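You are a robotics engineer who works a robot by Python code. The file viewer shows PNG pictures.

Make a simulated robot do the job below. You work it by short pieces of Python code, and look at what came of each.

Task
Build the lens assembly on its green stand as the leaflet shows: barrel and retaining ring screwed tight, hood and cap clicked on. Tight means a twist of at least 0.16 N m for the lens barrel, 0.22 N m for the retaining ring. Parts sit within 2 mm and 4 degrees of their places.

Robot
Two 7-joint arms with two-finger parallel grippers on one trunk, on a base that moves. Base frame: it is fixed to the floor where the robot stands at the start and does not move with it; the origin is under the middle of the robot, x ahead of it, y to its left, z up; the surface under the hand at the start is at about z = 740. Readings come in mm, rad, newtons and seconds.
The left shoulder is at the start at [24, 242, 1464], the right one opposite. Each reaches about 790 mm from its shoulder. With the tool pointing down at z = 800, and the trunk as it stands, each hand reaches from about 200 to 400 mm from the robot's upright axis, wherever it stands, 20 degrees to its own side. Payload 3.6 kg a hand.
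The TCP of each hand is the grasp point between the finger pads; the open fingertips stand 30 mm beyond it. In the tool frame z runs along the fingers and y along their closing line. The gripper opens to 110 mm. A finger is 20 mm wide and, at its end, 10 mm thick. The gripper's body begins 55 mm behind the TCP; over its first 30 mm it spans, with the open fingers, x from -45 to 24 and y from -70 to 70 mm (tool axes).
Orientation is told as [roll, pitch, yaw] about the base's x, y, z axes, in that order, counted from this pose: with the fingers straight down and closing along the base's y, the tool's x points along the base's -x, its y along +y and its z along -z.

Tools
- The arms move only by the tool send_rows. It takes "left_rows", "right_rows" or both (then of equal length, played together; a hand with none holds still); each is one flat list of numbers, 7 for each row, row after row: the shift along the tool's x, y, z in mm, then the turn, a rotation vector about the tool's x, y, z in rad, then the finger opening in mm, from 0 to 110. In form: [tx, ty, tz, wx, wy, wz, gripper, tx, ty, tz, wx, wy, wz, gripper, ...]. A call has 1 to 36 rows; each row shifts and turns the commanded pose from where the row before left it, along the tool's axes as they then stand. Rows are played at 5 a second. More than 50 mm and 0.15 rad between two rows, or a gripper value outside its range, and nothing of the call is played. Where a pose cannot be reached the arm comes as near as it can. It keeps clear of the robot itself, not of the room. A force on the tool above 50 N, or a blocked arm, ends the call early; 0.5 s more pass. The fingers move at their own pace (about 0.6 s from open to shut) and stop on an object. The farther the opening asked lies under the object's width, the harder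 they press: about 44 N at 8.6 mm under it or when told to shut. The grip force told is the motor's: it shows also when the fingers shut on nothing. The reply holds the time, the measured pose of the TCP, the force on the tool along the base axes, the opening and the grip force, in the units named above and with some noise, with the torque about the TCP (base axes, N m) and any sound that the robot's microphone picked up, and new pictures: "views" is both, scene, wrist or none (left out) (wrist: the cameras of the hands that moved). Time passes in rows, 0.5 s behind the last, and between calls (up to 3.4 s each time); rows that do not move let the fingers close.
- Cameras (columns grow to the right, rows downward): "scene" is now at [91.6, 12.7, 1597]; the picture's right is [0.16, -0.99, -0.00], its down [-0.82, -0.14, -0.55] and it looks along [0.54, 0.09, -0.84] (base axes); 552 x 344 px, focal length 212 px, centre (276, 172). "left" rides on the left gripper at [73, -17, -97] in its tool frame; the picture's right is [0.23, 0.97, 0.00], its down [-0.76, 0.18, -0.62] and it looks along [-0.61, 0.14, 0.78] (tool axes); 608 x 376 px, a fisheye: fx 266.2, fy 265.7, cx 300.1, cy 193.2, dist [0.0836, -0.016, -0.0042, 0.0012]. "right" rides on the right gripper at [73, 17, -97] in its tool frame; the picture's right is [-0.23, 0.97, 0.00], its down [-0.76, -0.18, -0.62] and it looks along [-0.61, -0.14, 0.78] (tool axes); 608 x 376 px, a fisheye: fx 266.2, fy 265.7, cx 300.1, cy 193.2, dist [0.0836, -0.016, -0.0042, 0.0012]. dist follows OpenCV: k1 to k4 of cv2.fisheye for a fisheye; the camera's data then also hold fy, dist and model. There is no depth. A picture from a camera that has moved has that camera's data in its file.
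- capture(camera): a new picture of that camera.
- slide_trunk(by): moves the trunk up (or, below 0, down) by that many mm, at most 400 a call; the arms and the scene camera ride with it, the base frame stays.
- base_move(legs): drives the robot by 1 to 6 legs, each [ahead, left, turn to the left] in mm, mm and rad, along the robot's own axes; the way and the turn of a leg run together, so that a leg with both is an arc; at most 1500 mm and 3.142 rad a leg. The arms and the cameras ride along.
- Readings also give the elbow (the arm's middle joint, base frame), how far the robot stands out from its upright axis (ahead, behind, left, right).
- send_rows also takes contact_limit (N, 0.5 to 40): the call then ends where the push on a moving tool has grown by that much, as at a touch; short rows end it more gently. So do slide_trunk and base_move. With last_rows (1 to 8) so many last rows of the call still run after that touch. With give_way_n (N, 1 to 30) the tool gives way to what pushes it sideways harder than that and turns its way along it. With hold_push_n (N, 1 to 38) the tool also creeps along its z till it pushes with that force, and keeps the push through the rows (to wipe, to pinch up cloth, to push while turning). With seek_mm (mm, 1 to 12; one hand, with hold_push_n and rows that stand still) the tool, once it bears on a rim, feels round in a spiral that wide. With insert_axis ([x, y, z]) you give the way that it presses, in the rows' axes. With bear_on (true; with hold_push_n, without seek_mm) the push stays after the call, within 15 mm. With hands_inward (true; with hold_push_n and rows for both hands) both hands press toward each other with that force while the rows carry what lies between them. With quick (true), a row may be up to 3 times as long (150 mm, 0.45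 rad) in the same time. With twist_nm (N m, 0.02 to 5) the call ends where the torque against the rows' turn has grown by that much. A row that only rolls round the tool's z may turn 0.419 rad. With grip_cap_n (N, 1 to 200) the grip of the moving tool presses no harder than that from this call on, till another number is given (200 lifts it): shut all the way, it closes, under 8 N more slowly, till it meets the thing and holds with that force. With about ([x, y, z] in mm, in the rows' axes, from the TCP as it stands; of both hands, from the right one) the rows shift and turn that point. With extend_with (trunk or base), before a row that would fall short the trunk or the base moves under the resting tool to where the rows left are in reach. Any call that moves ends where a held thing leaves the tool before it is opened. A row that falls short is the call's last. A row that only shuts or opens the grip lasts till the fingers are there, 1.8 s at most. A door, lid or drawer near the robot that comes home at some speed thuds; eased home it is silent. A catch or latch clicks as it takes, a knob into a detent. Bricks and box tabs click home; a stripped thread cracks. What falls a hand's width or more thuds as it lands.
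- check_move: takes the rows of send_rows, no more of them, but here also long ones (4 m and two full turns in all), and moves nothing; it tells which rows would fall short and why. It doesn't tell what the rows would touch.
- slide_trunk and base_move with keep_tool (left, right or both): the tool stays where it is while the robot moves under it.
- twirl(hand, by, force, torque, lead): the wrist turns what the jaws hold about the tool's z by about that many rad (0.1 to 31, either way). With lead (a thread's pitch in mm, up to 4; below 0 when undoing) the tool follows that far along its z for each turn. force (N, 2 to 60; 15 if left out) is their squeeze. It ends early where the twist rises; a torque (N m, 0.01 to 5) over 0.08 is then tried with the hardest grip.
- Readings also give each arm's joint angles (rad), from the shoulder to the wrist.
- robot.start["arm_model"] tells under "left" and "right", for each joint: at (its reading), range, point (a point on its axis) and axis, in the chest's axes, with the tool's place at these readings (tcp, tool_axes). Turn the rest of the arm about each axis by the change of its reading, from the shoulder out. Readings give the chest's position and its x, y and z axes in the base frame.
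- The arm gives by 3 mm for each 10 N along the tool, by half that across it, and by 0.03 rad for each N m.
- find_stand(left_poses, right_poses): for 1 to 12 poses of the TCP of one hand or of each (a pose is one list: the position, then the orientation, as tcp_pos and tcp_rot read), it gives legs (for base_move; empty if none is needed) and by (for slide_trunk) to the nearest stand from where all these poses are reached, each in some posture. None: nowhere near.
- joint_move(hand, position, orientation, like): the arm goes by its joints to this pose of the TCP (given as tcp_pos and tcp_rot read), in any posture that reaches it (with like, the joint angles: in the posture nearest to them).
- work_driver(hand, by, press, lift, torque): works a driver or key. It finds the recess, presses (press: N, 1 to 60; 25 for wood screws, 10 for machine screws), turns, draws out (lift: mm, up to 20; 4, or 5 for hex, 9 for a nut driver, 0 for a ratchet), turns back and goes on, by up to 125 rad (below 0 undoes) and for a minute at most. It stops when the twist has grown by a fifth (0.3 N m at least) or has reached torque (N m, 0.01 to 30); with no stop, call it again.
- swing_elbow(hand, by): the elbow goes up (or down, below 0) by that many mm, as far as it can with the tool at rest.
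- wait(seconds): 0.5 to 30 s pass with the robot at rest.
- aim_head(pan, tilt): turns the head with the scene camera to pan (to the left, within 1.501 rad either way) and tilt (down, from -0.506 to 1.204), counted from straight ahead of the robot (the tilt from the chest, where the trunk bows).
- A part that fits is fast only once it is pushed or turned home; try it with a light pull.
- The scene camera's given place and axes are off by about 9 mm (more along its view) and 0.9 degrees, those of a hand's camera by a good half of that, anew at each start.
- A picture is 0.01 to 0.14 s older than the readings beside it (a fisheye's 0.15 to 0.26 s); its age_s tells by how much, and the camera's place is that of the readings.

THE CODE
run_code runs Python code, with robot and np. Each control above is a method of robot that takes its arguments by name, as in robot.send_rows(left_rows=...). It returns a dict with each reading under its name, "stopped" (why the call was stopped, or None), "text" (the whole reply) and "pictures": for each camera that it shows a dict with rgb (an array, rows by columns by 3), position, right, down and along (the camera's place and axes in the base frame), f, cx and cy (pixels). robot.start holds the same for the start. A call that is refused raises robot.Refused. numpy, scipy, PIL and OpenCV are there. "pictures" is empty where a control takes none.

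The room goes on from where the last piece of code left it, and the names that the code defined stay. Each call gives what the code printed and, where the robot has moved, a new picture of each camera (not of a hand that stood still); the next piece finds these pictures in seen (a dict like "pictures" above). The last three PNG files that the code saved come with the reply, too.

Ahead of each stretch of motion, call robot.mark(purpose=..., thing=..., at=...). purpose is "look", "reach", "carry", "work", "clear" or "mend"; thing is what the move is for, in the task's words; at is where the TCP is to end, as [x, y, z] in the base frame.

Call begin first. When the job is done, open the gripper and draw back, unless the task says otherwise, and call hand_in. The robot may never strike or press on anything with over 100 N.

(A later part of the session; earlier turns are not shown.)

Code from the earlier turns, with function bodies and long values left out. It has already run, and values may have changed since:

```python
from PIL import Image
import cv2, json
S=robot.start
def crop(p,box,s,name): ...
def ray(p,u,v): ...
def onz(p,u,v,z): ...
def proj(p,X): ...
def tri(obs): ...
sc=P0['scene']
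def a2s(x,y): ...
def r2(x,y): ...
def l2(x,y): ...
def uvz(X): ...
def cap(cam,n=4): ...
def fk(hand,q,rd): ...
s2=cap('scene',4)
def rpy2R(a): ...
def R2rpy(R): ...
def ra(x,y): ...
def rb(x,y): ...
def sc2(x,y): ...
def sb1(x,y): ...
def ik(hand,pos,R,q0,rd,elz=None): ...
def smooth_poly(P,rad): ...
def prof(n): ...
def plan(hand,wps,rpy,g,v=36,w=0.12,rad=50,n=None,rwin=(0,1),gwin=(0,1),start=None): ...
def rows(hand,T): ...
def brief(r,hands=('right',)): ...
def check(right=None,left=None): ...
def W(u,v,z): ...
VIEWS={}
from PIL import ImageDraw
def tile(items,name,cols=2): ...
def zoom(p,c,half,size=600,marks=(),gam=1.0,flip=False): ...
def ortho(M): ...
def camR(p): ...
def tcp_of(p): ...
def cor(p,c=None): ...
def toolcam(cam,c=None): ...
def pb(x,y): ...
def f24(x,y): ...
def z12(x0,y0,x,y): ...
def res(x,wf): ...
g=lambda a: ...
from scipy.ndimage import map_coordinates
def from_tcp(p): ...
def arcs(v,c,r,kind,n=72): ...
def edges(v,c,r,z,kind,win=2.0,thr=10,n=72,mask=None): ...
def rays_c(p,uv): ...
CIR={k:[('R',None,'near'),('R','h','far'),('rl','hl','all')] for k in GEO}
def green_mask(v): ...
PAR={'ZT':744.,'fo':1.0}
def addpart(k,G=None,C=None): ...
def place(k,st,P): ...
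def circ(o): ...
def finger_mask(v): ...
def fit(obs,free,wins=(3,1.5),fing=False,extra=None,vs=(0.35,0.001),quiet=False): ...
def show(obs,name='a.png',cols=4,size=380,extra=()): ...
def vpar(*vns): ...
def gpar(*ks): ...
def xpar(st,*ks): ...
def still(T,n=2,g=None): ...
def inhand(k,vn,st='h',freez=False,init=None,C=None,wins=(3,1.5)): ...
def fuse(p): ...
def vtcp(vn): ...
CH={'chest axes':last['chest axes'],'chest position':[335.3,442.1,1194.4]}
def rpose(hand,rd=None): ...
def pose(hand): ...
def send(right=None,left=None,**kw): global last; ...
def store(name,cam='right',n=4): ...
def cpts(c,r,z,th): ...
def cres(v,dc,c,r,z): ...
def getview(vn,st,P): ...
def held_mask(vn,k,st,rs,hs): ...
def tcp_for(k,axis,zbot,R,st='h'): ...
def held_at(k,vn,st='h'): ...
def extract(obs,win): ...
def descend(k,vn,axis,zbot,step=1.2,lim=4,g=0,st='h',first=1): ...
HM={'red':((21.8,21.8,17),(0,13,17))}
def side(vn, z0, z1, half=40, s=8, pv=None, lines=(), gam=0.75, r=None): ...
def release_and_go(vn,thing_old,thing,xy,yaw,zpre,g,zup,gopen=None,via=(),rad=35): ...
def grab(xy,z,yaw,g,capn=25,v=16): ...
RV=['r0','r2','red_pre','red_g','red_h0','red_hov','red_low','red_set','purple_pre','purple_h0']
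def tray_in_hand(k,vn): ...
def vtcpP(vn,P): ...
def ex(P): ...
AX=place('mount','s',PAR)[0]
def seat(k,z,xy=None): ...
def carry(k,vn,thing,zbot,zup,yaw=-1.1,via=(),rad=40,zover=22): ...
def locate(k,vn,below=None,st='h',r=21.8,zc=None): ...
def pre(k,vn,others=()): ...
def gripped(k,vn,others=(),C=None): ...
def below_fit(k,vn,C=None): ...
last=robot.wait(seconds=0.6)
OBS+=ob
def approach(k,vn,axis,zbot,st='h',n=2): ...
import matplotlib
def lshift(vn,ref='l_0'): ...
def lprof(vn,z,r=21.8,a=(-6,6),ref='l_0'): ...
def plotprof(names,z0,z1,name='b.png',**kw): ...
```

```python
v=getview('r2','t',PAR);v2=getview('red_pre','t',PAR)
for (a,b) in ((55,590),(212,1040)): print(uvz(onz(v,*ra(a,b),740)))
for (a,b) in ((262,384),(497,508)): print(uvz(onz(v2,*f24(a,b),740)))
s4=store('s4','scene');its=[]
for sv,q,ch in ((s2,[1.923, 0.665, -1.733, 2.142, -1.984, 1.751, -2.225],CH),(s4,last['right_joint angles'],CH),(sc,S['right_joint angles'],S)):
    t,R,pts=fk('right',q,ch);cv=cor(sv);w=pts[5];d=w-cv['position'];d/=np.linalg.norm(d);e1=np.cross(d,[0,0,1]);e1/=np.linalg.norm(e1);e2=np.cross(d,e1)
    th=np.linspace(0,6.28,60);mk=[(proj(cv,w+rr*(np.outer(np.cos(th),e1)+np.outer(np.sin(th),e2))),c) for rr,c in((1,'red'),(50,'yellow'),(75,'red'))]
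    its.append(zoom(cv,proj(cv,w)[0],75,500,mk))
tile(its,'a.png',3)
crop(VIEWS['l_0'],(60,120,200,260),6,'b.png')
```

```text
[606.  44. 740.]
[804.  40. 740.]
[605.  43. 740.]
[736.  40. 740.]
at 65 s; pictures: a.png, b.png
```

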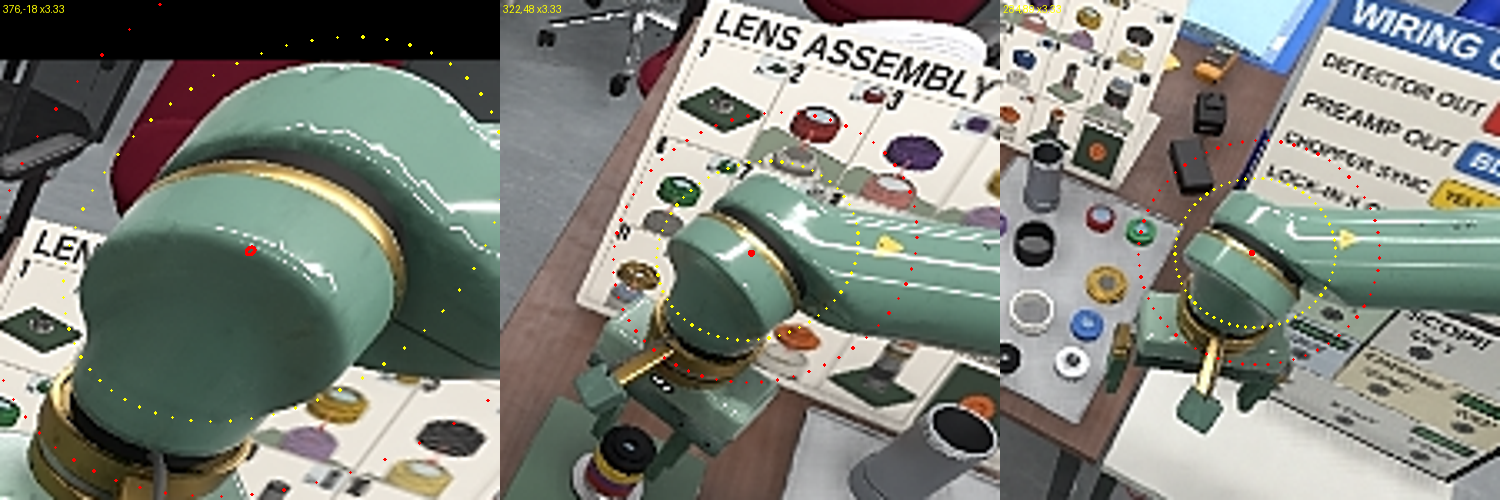

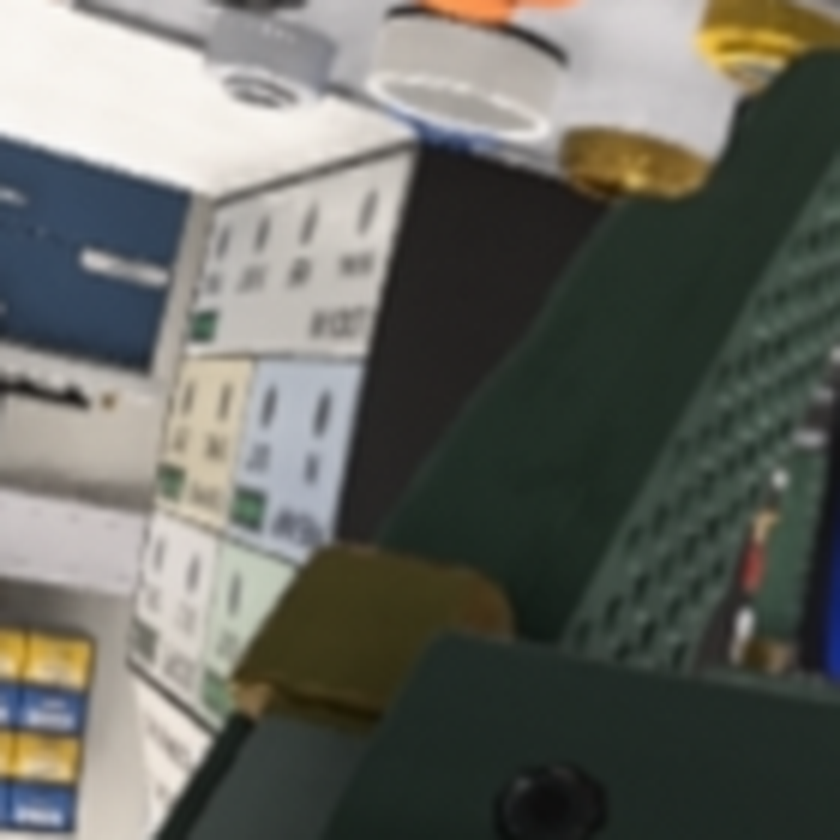

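```python
hb=held_at('black','black_set');seat('black',814.3,hb[:2])
gxy=place('green','t',PAR)[0]
release_and_go('black_set','black aperture disc','green lens element',gxy,-1.15,806,58,900,via=[[769,0,900]],rad=[35,10,70])
ob=pre('green','green_pre',('gold','blue'));OBS+=ob;RV.append('green_pre')
show(ob[:1],cols=2,size=640,extra=[side('l_green_pre',765,845,pv='l_0',lines=(21.8,),r=21.8,s=8,half=40)])
plotprof(['l_black_set','l_green_pre'],790,846)
```

```text
t 70.2 stopped: None ["right joints allow a turn about the tool's z of: [5.585, -0.349]"]
  right [769.3, -135.5, 804.0] [-0.002, 0.004, -1.151] F [0.2, -0.4, -0.2] M [0.0, -0.01, -0.01] open 57.8 0.0 
    q [1.351, 1.068, -1.733, 0.895, -1.756, 1.288, -2.543] el [525.4, -56.1, 1125.0] chest [335.4, 441.9, 1193.8]
    fk [ 767.404 -135.097  806.254]
    green_pre cam-derived [ 768.303 -134.502  805.493]
green_pre:0=0.34(0.09)  green_pre:1=0.66(0.12)  green_pre:2=-0.88(0.15)  green_pre:3=0.0008(0.0014)  green_pre:4=0.0004(0.0011)  green_pre:5=-0.0012(0.0007)
  n 332 med res px 0.23
tcp [ 768.798 -134.484  804.786] [-0.002  0.005 -1.152] part in hand frame [  0.5    -1.037 -62.756]
at 70 s; pictures: scene, right, a.png, b.png
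```

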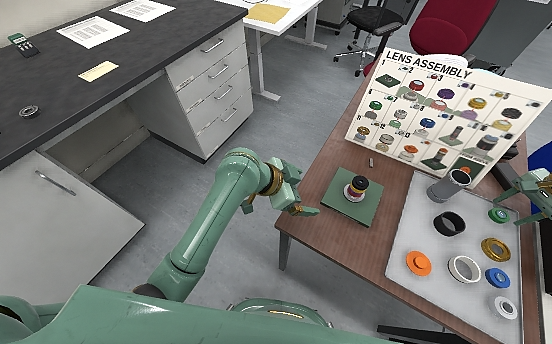

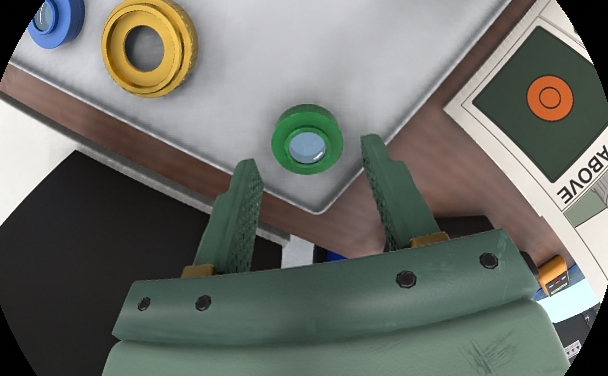

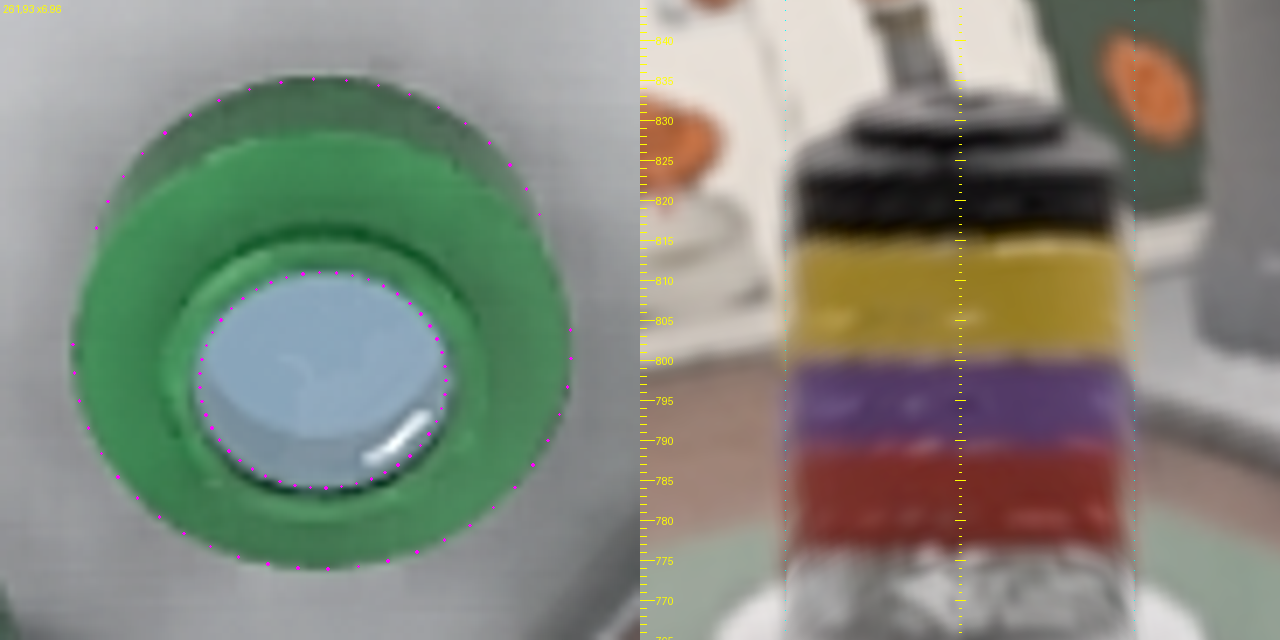

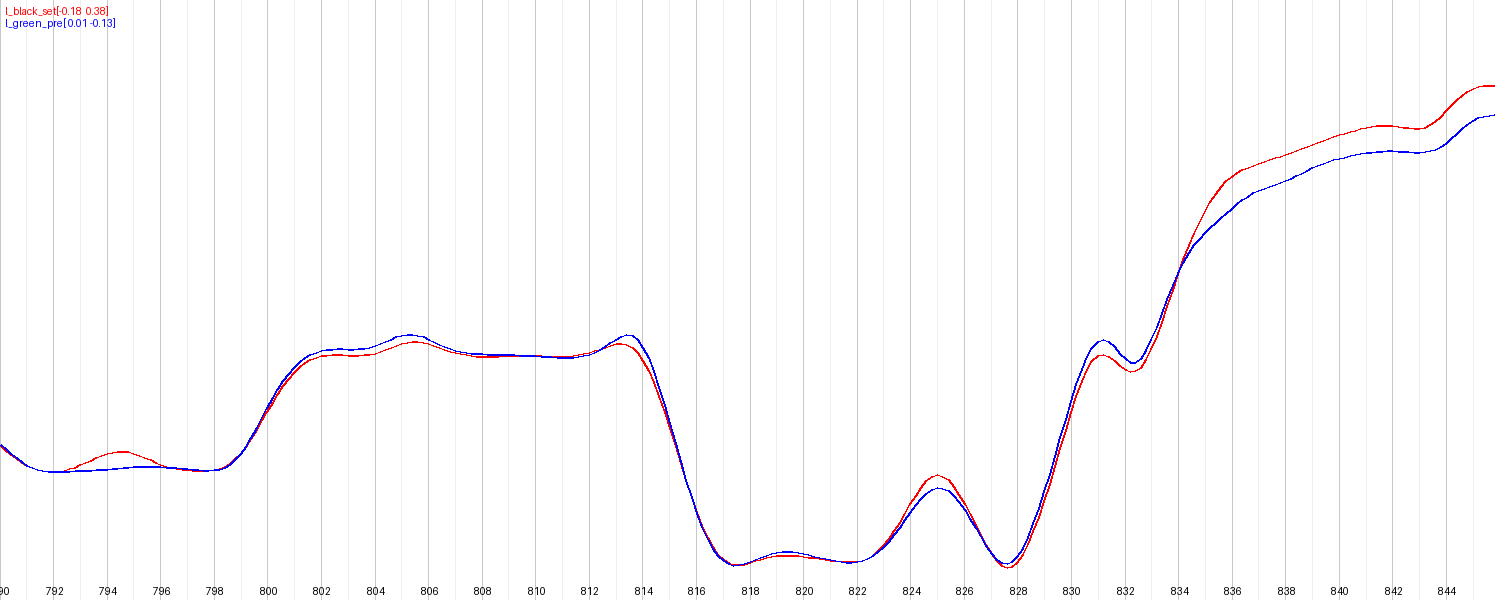

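```python
grab(gxy,775.0,-1.15,58)
PAR['green.R']=21.8;PAR['green.h']=13.2
ob=gripped('green','green_h0',('gold',))
```

```text
t 72.4 stopped: None ["right joints allow a turn about the tool's z of: [5.585, -0.349]"]
  right [767.7, -136.7, 776.4] [0.001, -0.004, -1.152] F [-0.1, 0.0, 0.2] M [0.0, -0.03, 0.01] open 43.1 26.1 
    q [1.274, 1.019, -1.71, 0.817, -1.71, 1.218, -2.557] el [528.3, -47.1, 1108.2] chest [335.3, 441.9, 1193.8]
    fk [ 766.    -134.404  777.594]
    green_h0 cam-derived [ 766.442 -134.882  777.559]
expected [  1.419   1.423 -34.494] tcp [ 765.833 -134.359  776.516] prior [ 767.029 -135.124  777.272]
green.h2.x=-0.09(0.19)  green.h2.y=-0.06(0.07)  green.h2.z=-32.24(0.31)
  n 122 med res px 0.287
green.h.x=0.64(0.08)  green.h.y=-0.25(0.07)
  n 126 med res px 0.466
at 72 s; pictures: scene, right, a.png
```

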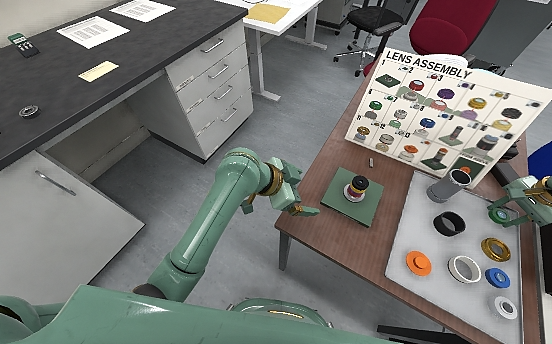

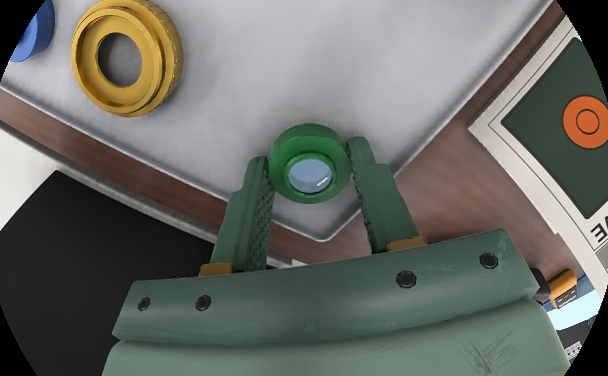

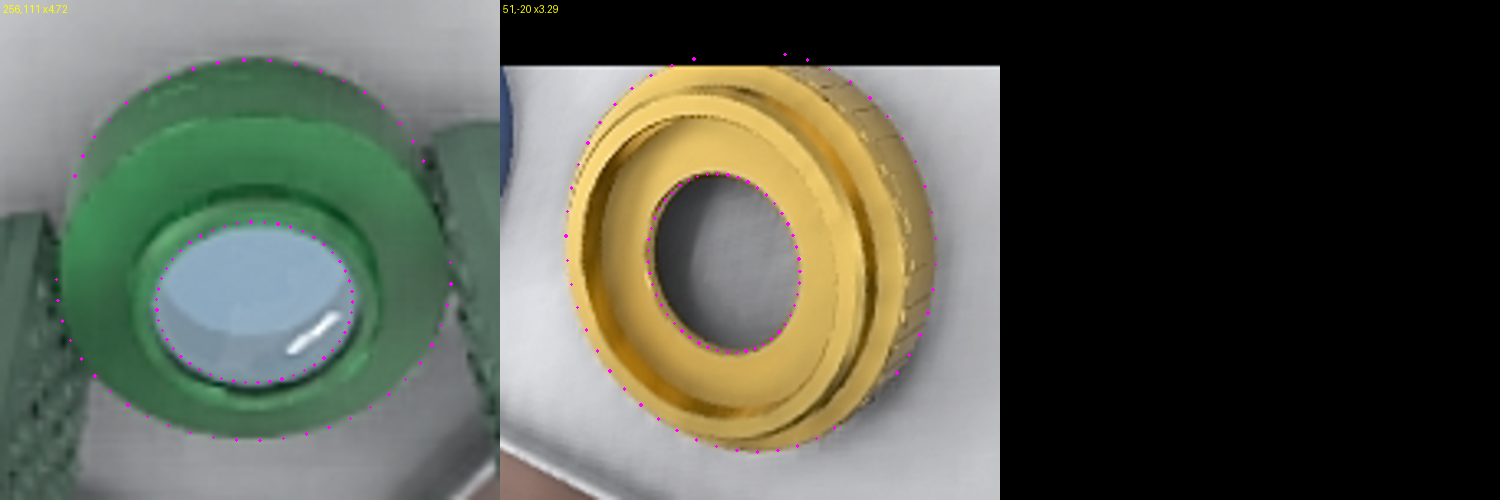

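```python
CIR['green']=[('R',None,'near'),('R','h','all')];PAR['green.h']=13.3
inhand('green','green_h0',st='h2',init=[0.64,-0.2,-33.8],freez=True)
inhand('green','green_h0',init=[0.64,-0.2,-34.4])
HM['green']=((21.8,21.8,13),(0,13.3,16.5))
carry('green','green_h0','green lens element',832,900,yaw=-1.15,via=[[769,130,900]],rad=[70,30,25],zover=26)
locate('green','green_low','black');below_fit('black','green_low',[('R',None,'near')]);below_fit('yellow','green_low',[('R',None,'near')])
plotprof(['l_green_pre','l_green_low'],806,866)
```

```text
green.h2.x=0.62(0.16)  green.h2.y=-0.31(0.09)  green.h2.z=-34.13(0.26)
  n 77 med res px 0.165
green.h.x=0.78(0.06)  green.h.y=-0.34(0.09)
  n 76 med res px 0.206
t 76.8 stopped: None ["right joints allow a turn about the tool's z of: [4.712, -1.745]"]
  right [768.9, 272.6, 865.6] [0.001, -0.004, -1.152] F [0.0, 0.4, 0.1] M [0.03, -0.02, -0.02] open 43.1 25.8 
    q [1.518, 0.642, -1.742, 1.709, -2.234, 1.562, -1.337] el [619.5, 40.0, 1133.9] chest [335.5, 442.1, 1193.6]
    fk [766.776 274.379 865.606]
    green_low cam-derived [768.627 273.603 863.668]
green.h2.x=0.67(0.06)  green.h2.y=-0.29(0.09)
  n 76 med res px 0.228
in hand [np.float64(0.78), np.float64(-0.34), -34.4] held bottom [768.788 272.659 830.562] off axis [-0.918 -1.916] tcp [768.714 273.599 864.959] prior [768.442 273.817 865.159] [ 0.001 -0.003 -1.15 ]
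black off axis [ 0.859 -0.05 ]
yellow off axis [ 0.512 -0.212]
at 77 s; pictures: scene, right, a.png, b.png
```

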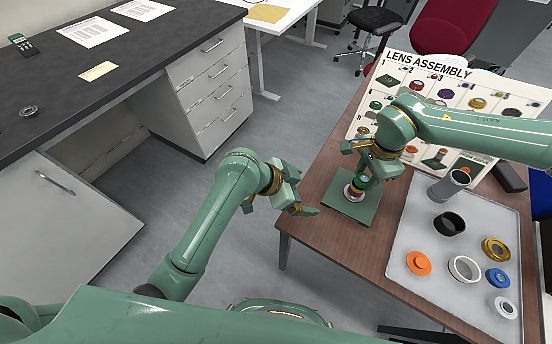

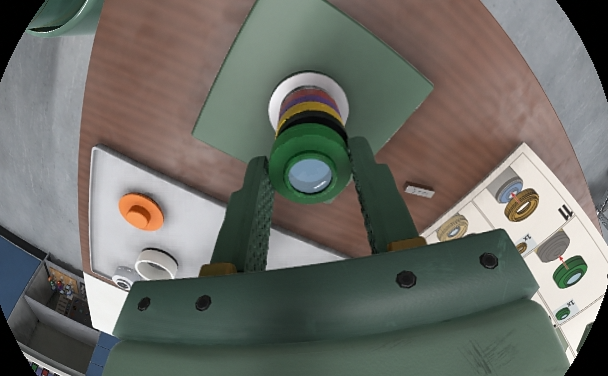

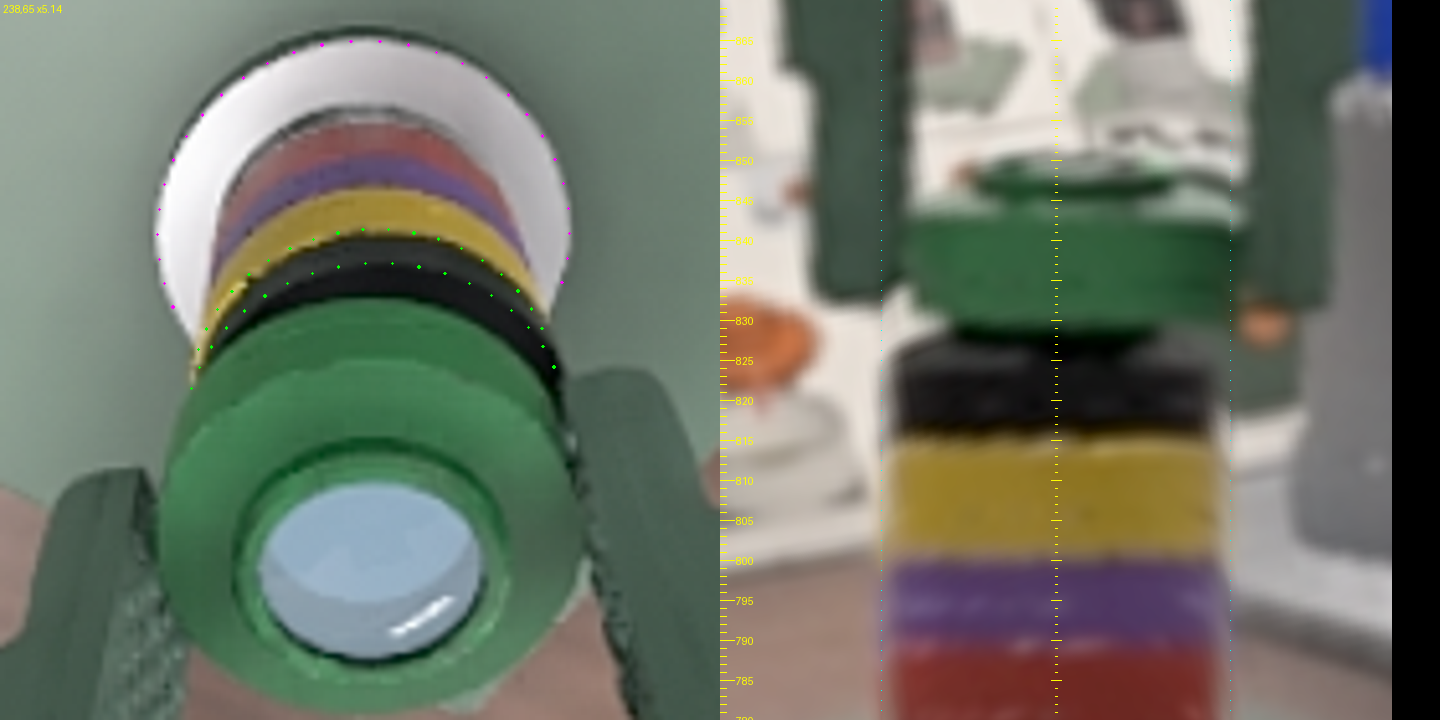

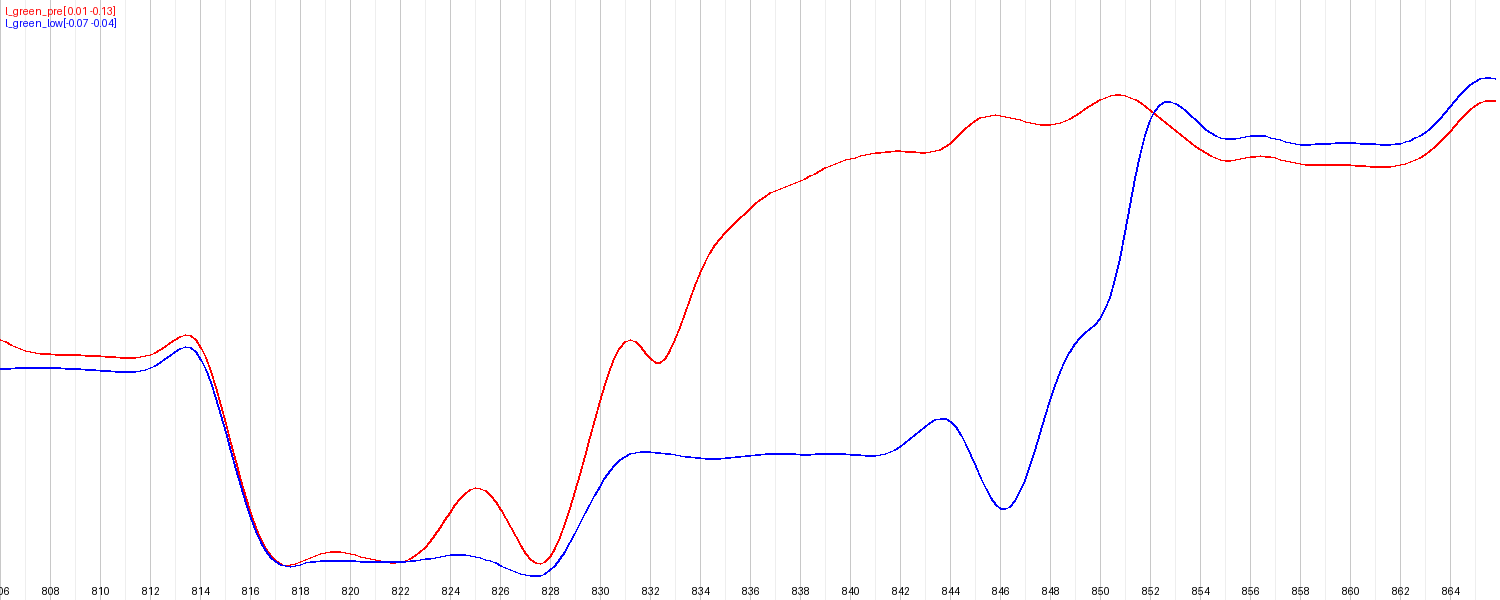

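```python
PAR['black.s.z']=815.0;PAR['yellow.s.z']=800.8
approach('green','green_low',AX+[0.3,-0.2],829.8)
locate('green','green_low2','black');below_fit('black','green_low2',[('R',None,'near')]);below_fit('yellow','green_low2',[('R',None,'near')])
```

```text
t 78.1 stopped: None ["right joints allow a turn about the tool's z of: [4.712, -1.745]"]
  right [770.5, 274.8, 863.8] [0.001, -0.004, -1.152] F [-0.3, 0.0, -0.2] M [-0.01, 0.02, 0.0] open 43.1 26.2 
    q [1.518, 0.634, -1.74, 1.695, -2.232, 1.562, -1.34] el [621.1, 42.6, 1132.6] chest [335.5, 442.1, 1193.6]
    fk [769.907 275.605 865.656]
    green_low2 cam-derived [770.143 275.967 862.344]
green.h2.x=0.67(0.06)  green.h2.y=-0.35(0.08)
  n 77 med res px 0.233
in hand [np.float64(0.78), np.float64(-0.34), -34.4] held bottom [771.268 274.751 829.986] off axis [1.562 0.176] tcp [771.169 275.696 864.383] prior [770.543 275.382 864.295] [ 0.001 -0.004 -1.152]
black off axis [0.587 0.343]
yellow off axis [0.369 0.19 ]
at 78 s; pictures: scene, a.png
```

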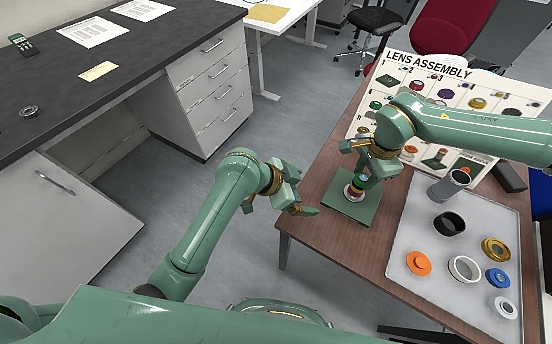

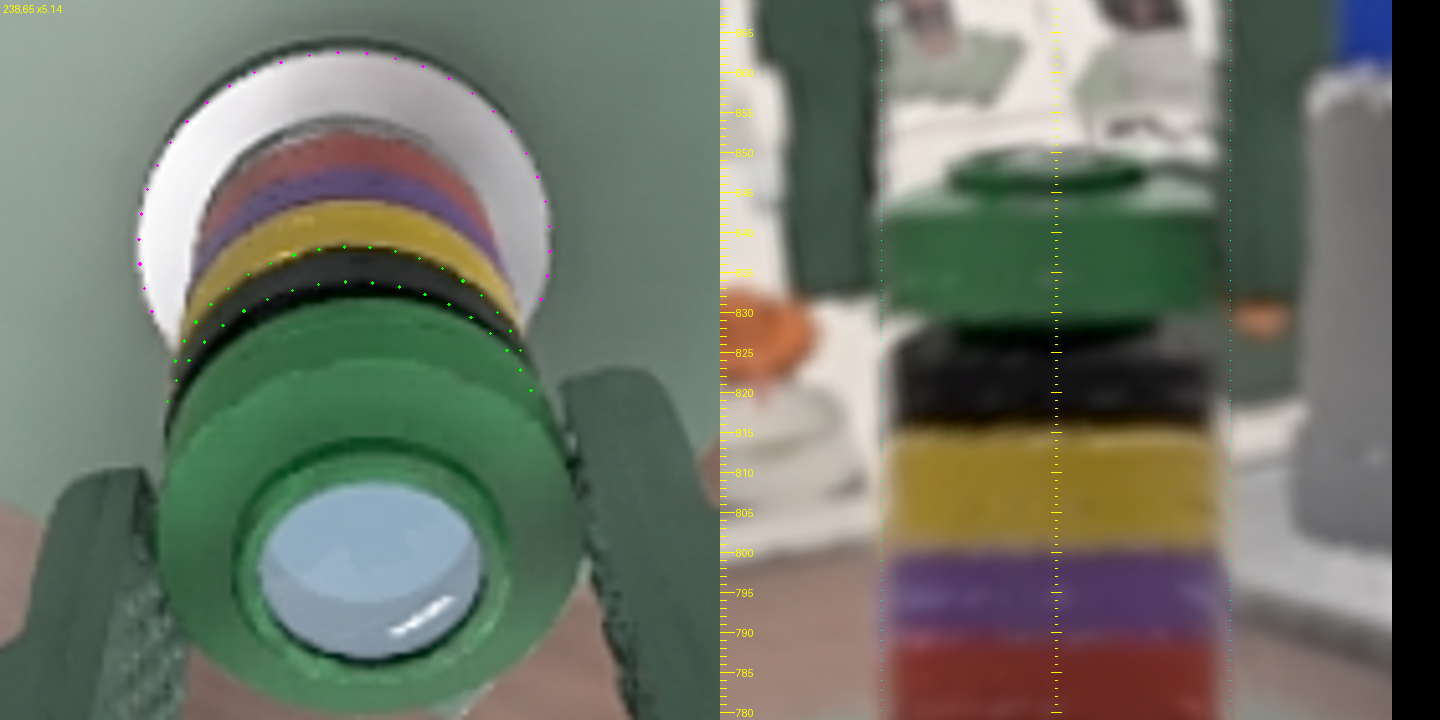

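```python
descend('green','green_low2',AX+[0.5,0.0],822.8,step=1.8,lim=12,first=0)
locate('green','green_set','black');below_fit('black','green_set',[('R',None,'near')]);below_fit('yellow','green_set',[('R',None,'near')])
```

```text
t 79.5 stopped: None ["right joints allow a turn about the tool's z of: [4.712, -1.745]"]
  right [770.4, 275.9, 860.4] [0.007, -0.003, -1.152] F [0.6, -0.1, 5.8] M [0.05, -0.09, -0.03] open 43.1 26.4 
    q [1.508, 0.634, -1.742, 1.693, -2.241, 1.55, -1.333] el [620.7, 41.0, 1133.2] chest [335.1, 442.2, 1193.7]
    fk [769.779 275.211 860.835]
    green_set cam-derived [769.827 276.296 859.657]
green.h2.x=0.70(0.06)  green.h2.y=-0.25(0.09)
  n 76 med res px 0.223
in hand [np.float64(0.78), np.float64(-0.34), -34.4] held bottom [770.6   274.771 825.342] off axis [0.894 0.196] tcp [770.345 275.626 859.741] prior [770.389 275.462 860.101] [ 0.006 -0.003 -1.151]
black off axis [0.784 0.131]
yellow off axis [0.475 0.101]
at 80 s; pictures: scene, right, a.png
```

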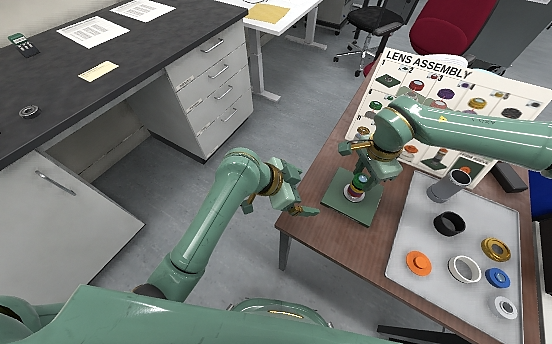

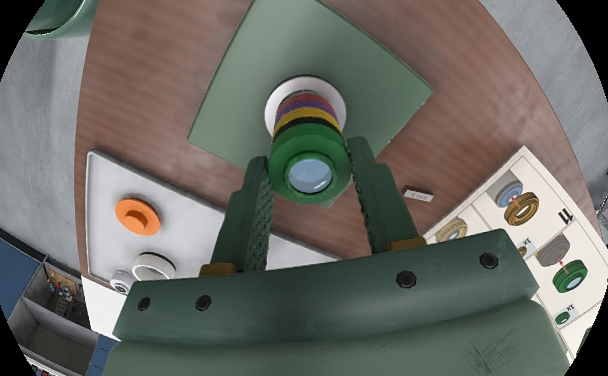

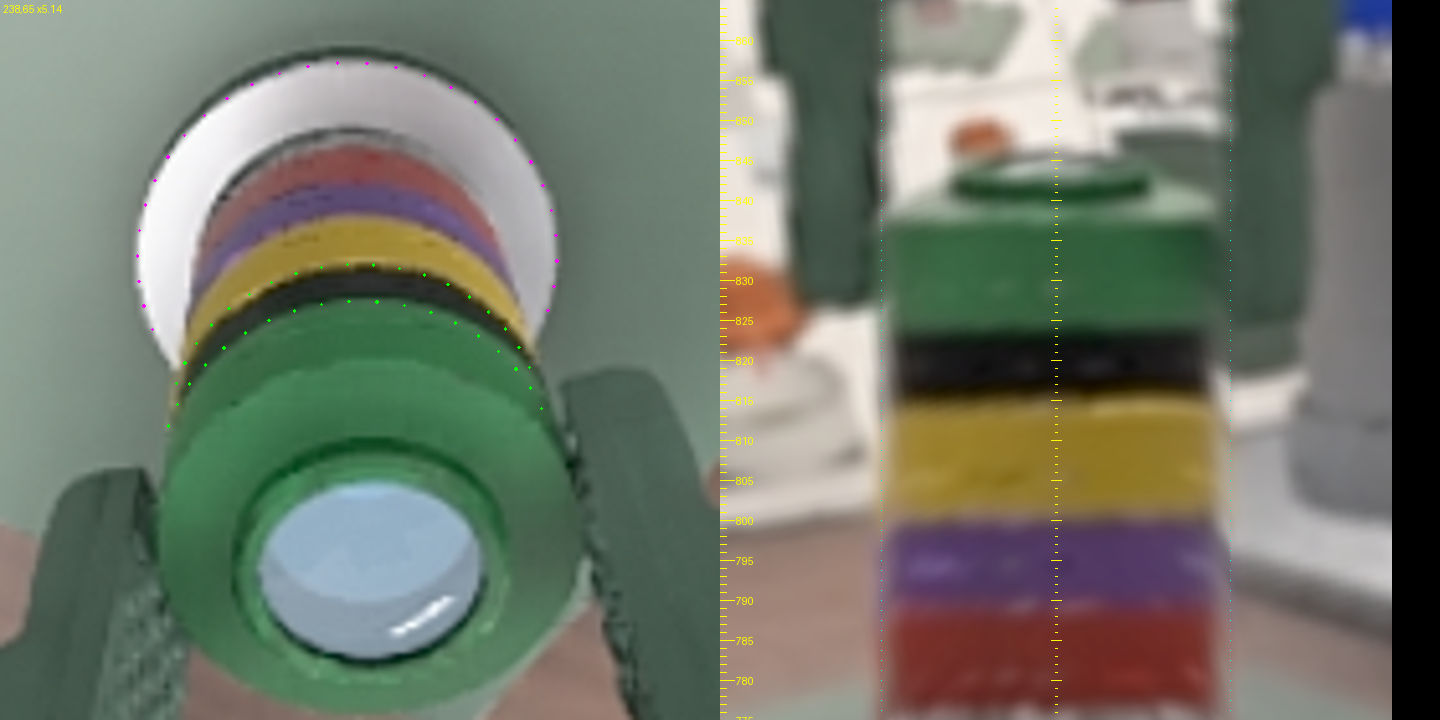

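```python
hb=held_at('green','green_set');seat('green',hb[2],hb[:2])
wxy=place('white','t',PAR)[0]
release_and_go('green_set','green lens element','white spacer',wxy,-1.1,812,58,897,rad=[28,35])
ob=pre('white','white_pre',('blue',));OBS+=ob;RV.append('white_pre')
show(ob[:1],cols=2,size=640,extra=[side('l_white_pre',775,855,pv='l_0',lines=(21.8,),r=21.8,s=8,half=40)])
```

```text
t 84.5 stopped: None ["right joints allow a turn about the tool's z of: [5.236, -1.047]"]
  right [530.4, -49.6, 813.6] [-0.005, 0.004, -1.095] F [0.6, 0.6, 0.1] M [0.0, 0.03, 0.02] open 58.1 0.0 
    q [1.449, 1.794, -2.039, 2.075, -2.206, 1.077, -1.946] el [314.6, -115.0, 1187.6] chest [337.5, 441.6, 1191.0]
    fk [528.755 -49.914 817.551]
    white_pre cam-derived [529.33  -48.89  811.738]
white_pre:0=0.73(0.11)  white_pre:1=-1.25(0.18)  white_pre:2=0.29(0.30)  white_pre:3=-0.0001(0.0015)  white_pre:4=-0.0003(0.0014)  white_pre:5=0.0001(0.0013)
  n 158 med res px 0.265
tcp [530.456 -50.238 812.739] [-0.006  0.003 -1.094] part in hand frame [ -1.806   0.33  -70.713]
at 85 s; pictures: scene, right, a.png
```

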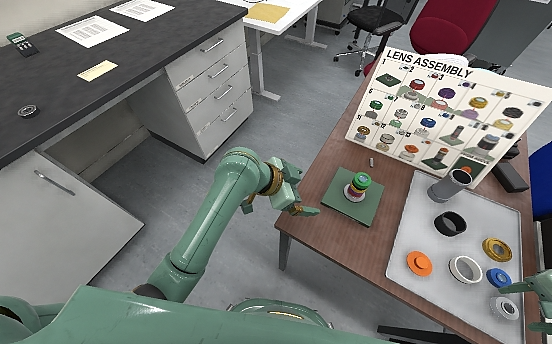

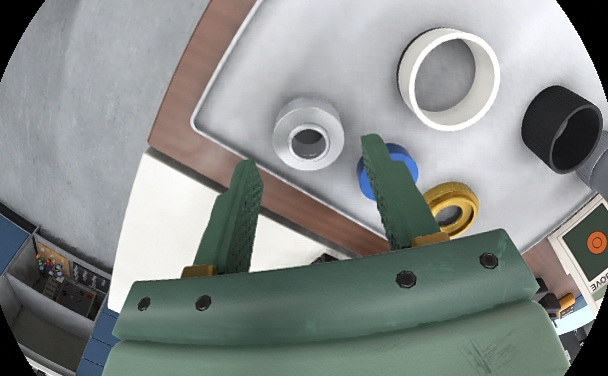

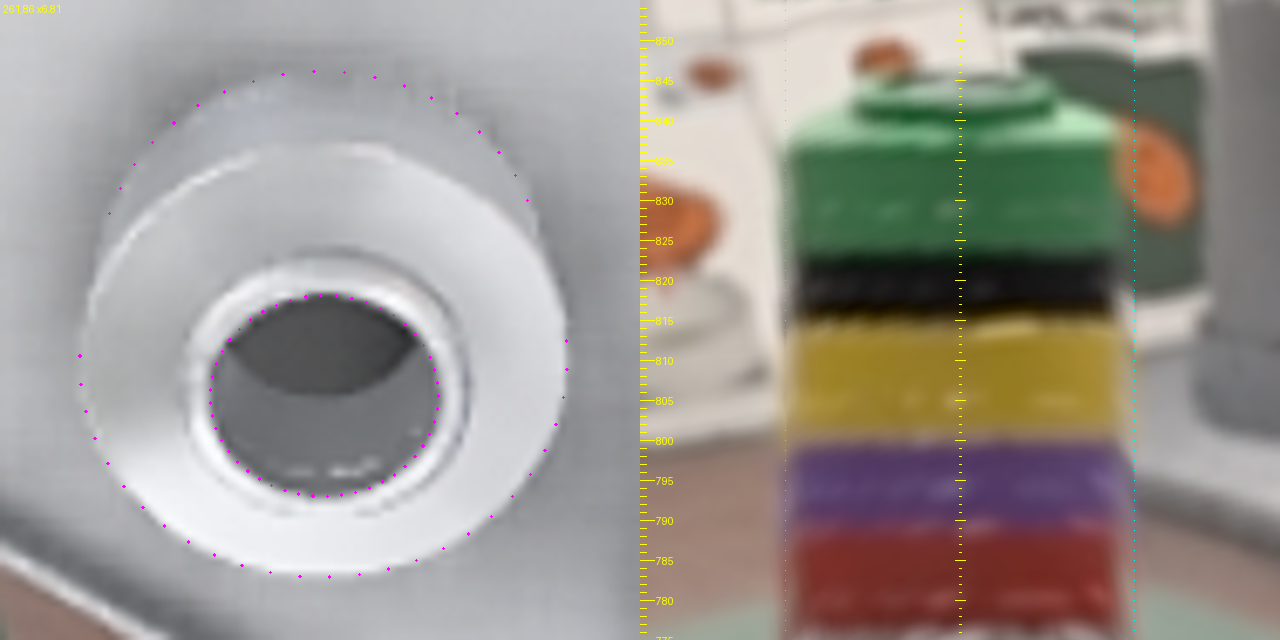

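```python
grab(wxy,776.5,-1.1,58)
def upch():
    if np.linalg.norm(np.array(last['chest position'])-CH['chest position'])>2.0:
        CH['chest position']=list(np.array(last['chest position'])+[0.3,0.1,0.6]);CH['chest axes']=last['chest axes'];print('chest now',CH)
upch()
CIR['white']=[('R',None,'near'),('R','h','all'),('rl','hl','all')]
ob=gripped('white','white_h0',('blue',))
```

```text
t 87.0 stopped: None ["right joints allow a turn about the tool's z of: [4.887, -1.222]"]
  right [528.6, -49.1, 774.2] [0.0, 0.002, -1.103] F [0.5, 0.4, 0.8] M [-0.03, 0.01, 0.01] open 43.3 25.7 
    q [1.405, 1.691, -2.129, 1.991, -2.213, 0.913, -1.813] el [340.8, -112.2, 1175.4] chest [337.5, 441.8, 1191.0]
    fk [528.153 -48.335 778.861]
chest now {'chest axes': [[0.9895, 0.0077, -0.1442], [-0.0078, 1.0, 0.0001], [0.1442, 0.001, 0.9895]], 'chest position': [np.float64(337.8), np.float64(441.90000000000003), np.float64(1191.6)]}
    white_h0 cam-derived [529.55  -47.361 772.583]
expected [  0.234  -1.186 -32.647] tcp [530.458 -47.785 774.677] prior [529.998 -48.439 774.694]
white.h2.x=-0.25(0.18)  white.h2.y=-0.21(0.06)  white.h2.z=-32.46(0.24)
  n 136 med res px 0.26
white.h.x=-0.15(0.06)  white.h.y=-0.22(0.06)
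  n 137 med res px 0.254
at 87 s; pictures: scene, right, a.png
```

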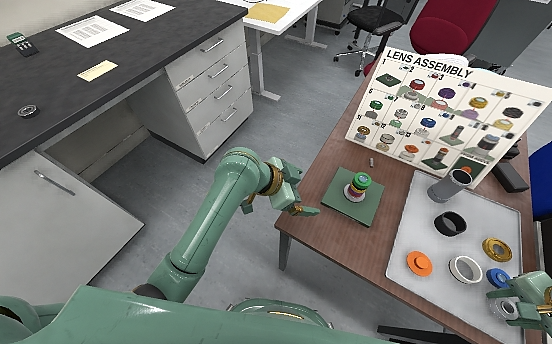

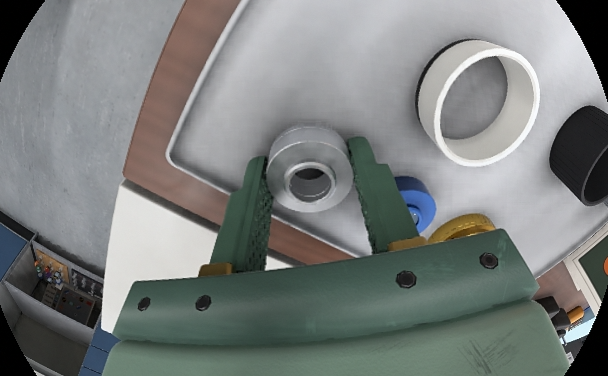

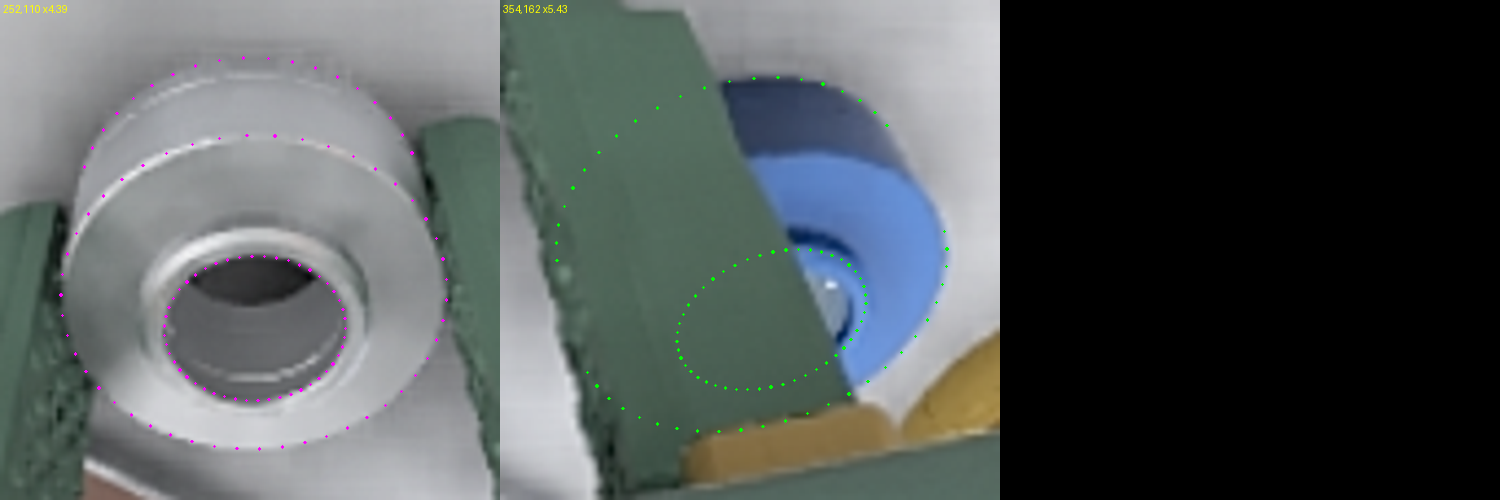

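```python
HM['white']=((21.8,21.8,12.5),(0,20,24))
carry('white','white_h0','white spacer',849,835,yaw=-1.1,zover=28);upch()
locate('white','white_low','green');below_fit('green','white_low');below_fit('black','white_low',[('R',None,'near')])
inhand('white','white_low',st='h2',init=[PAR[f'white.h.{a}'] for a in 'xyz'],C=[('R',None,'near')])
```

```text
t 91.2 stopped: None ["right joints allow a turn about the tool's z of: [4.712, -1.745]"]
  right [768.1, 275.8, 882.6] [0.002, 0.001, -1.097] F [0.6, 0.1, -0.5] M [0.01, 0.02, 0.04] open 43.3 26.5 
    q [1.559, 0.648, -1.742, 1.731, -2.21, 1.585, -1.395] el [622.3, 35.8, 1146.6] chest [335.6, 441.4, 1193.8]
    fk [769.236 275.809 879.574]
chest now {'chest axes': [[0.9898, 0.0077, -0.142], [-0.0077, 1.0, 0.0001], [0.142, 0.001, 0.9899]], 'chest position': [np.float64(335.90000000000003), np.float64(441.5), np.float64(1194.3999999999999)]}
    white_low cam-derived [767.684 275.958 880.047]
white.h2.x=-0.14(0.05)  white.h2.y=-0.21(0.06)
  n 143 med res px 0.227
in hand [np.float64(-0.15), np.float64(-0.22), np.float64(-32.58)] held bottom [768.136 275.693 848.868] off axis [-1.57   1.118] tcp [768.357 275.604 881.452] prior [768.614 275.317 882.063] [ 0.002  0.001 -1.096]
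green off axis [0.628 0.192]
black off axis [0.64  0.227]
white.h2.x=-0.19(0.10)  white.h2.y=-0.18(0.13)
  n 23 med res px 0.076
at 91 s; pictures: scene, right, a.png
```

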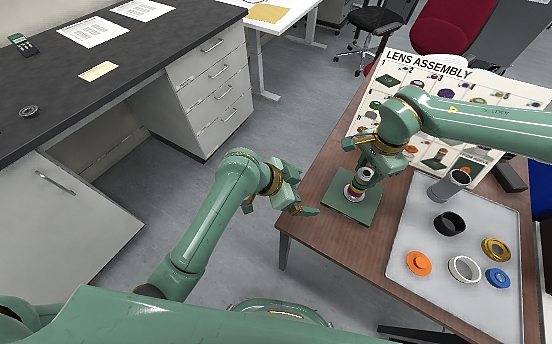

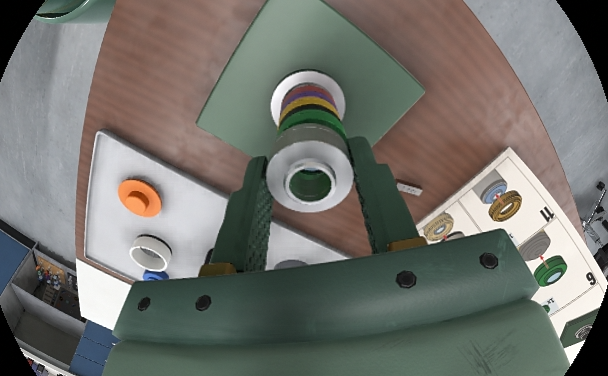

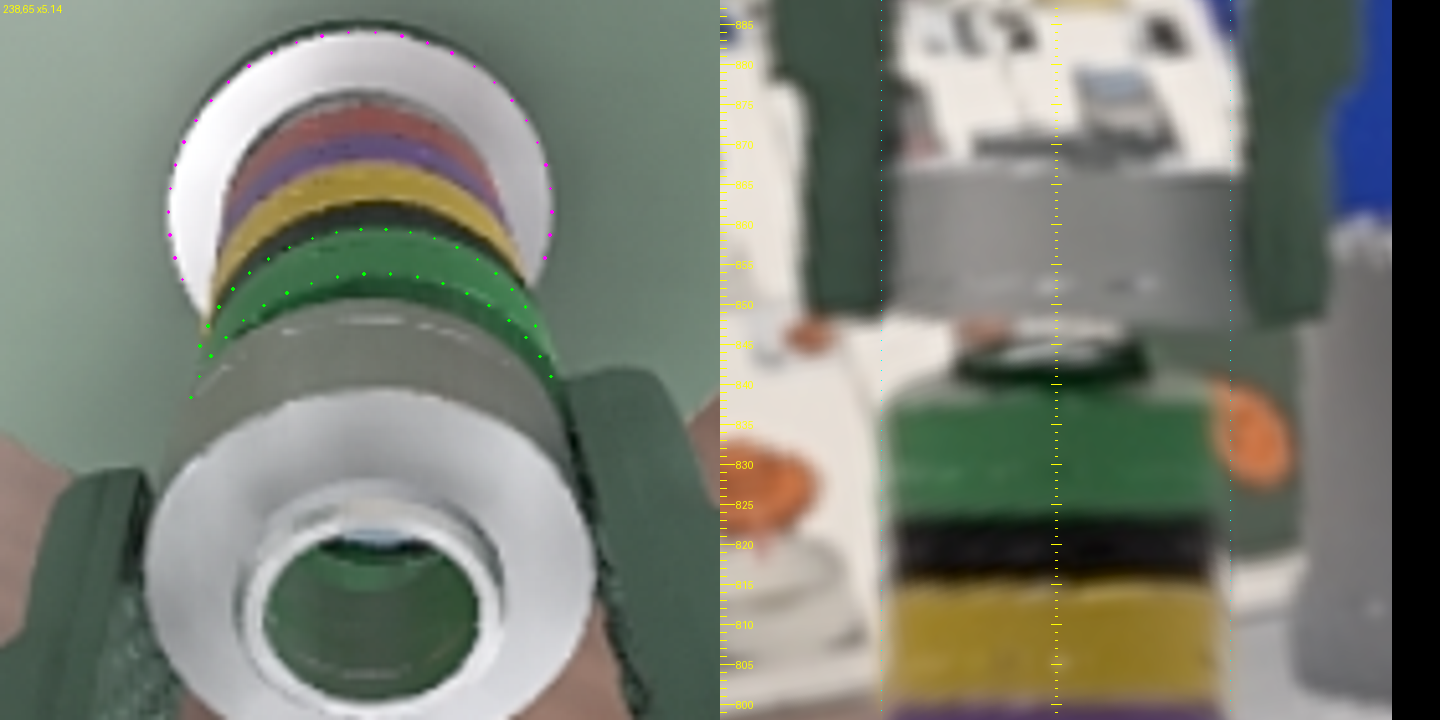

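```python
approach('white','white_low',AX+[0.1,0.1],844.3)
locate('white','white_low2','green');below_fit('green','white_low2',[('R',None,'near')])
```

```text
t 92.5 stopped: None ["right joints allow a turn about the tool's z of: [4.712, -1.745]"]
  right [770.7, 274.4, 876.1] [0.002, 0.001, -1.097] F [0.3, 0.5, -1.7] M [-0.01, 0.0, 0.0] open 43.3 25.6 
    q [1.55, 0.646, -1.744, 1.719, -2.211, 1.576, -1.398] el [623.1, 35.4, 1144.7] chest [335.5, 441.4, 1193.8]
    fk [769.182 274.212 878.533]
    white_low2 cam-derived [769.398 274.748 875.584]
white.h2.x=-0.15(0.05)  white.h2.y=-0.18(0.06)
  n 147 med res px 0.259
in hand [np.float64(-0.15), np.float64(-0.22), np.float64(-32.58)] held bottom [769.566 274.53  844.66 ] off axis [-0.14  -0.045] tcp [769.752 274.422 877.244] prior [770.005 274.231 877.208] [ 0.003  0.001 -1.095]
green off axis [0.965 0.368]
at 93 s; pictures: scene, right, a.png
```

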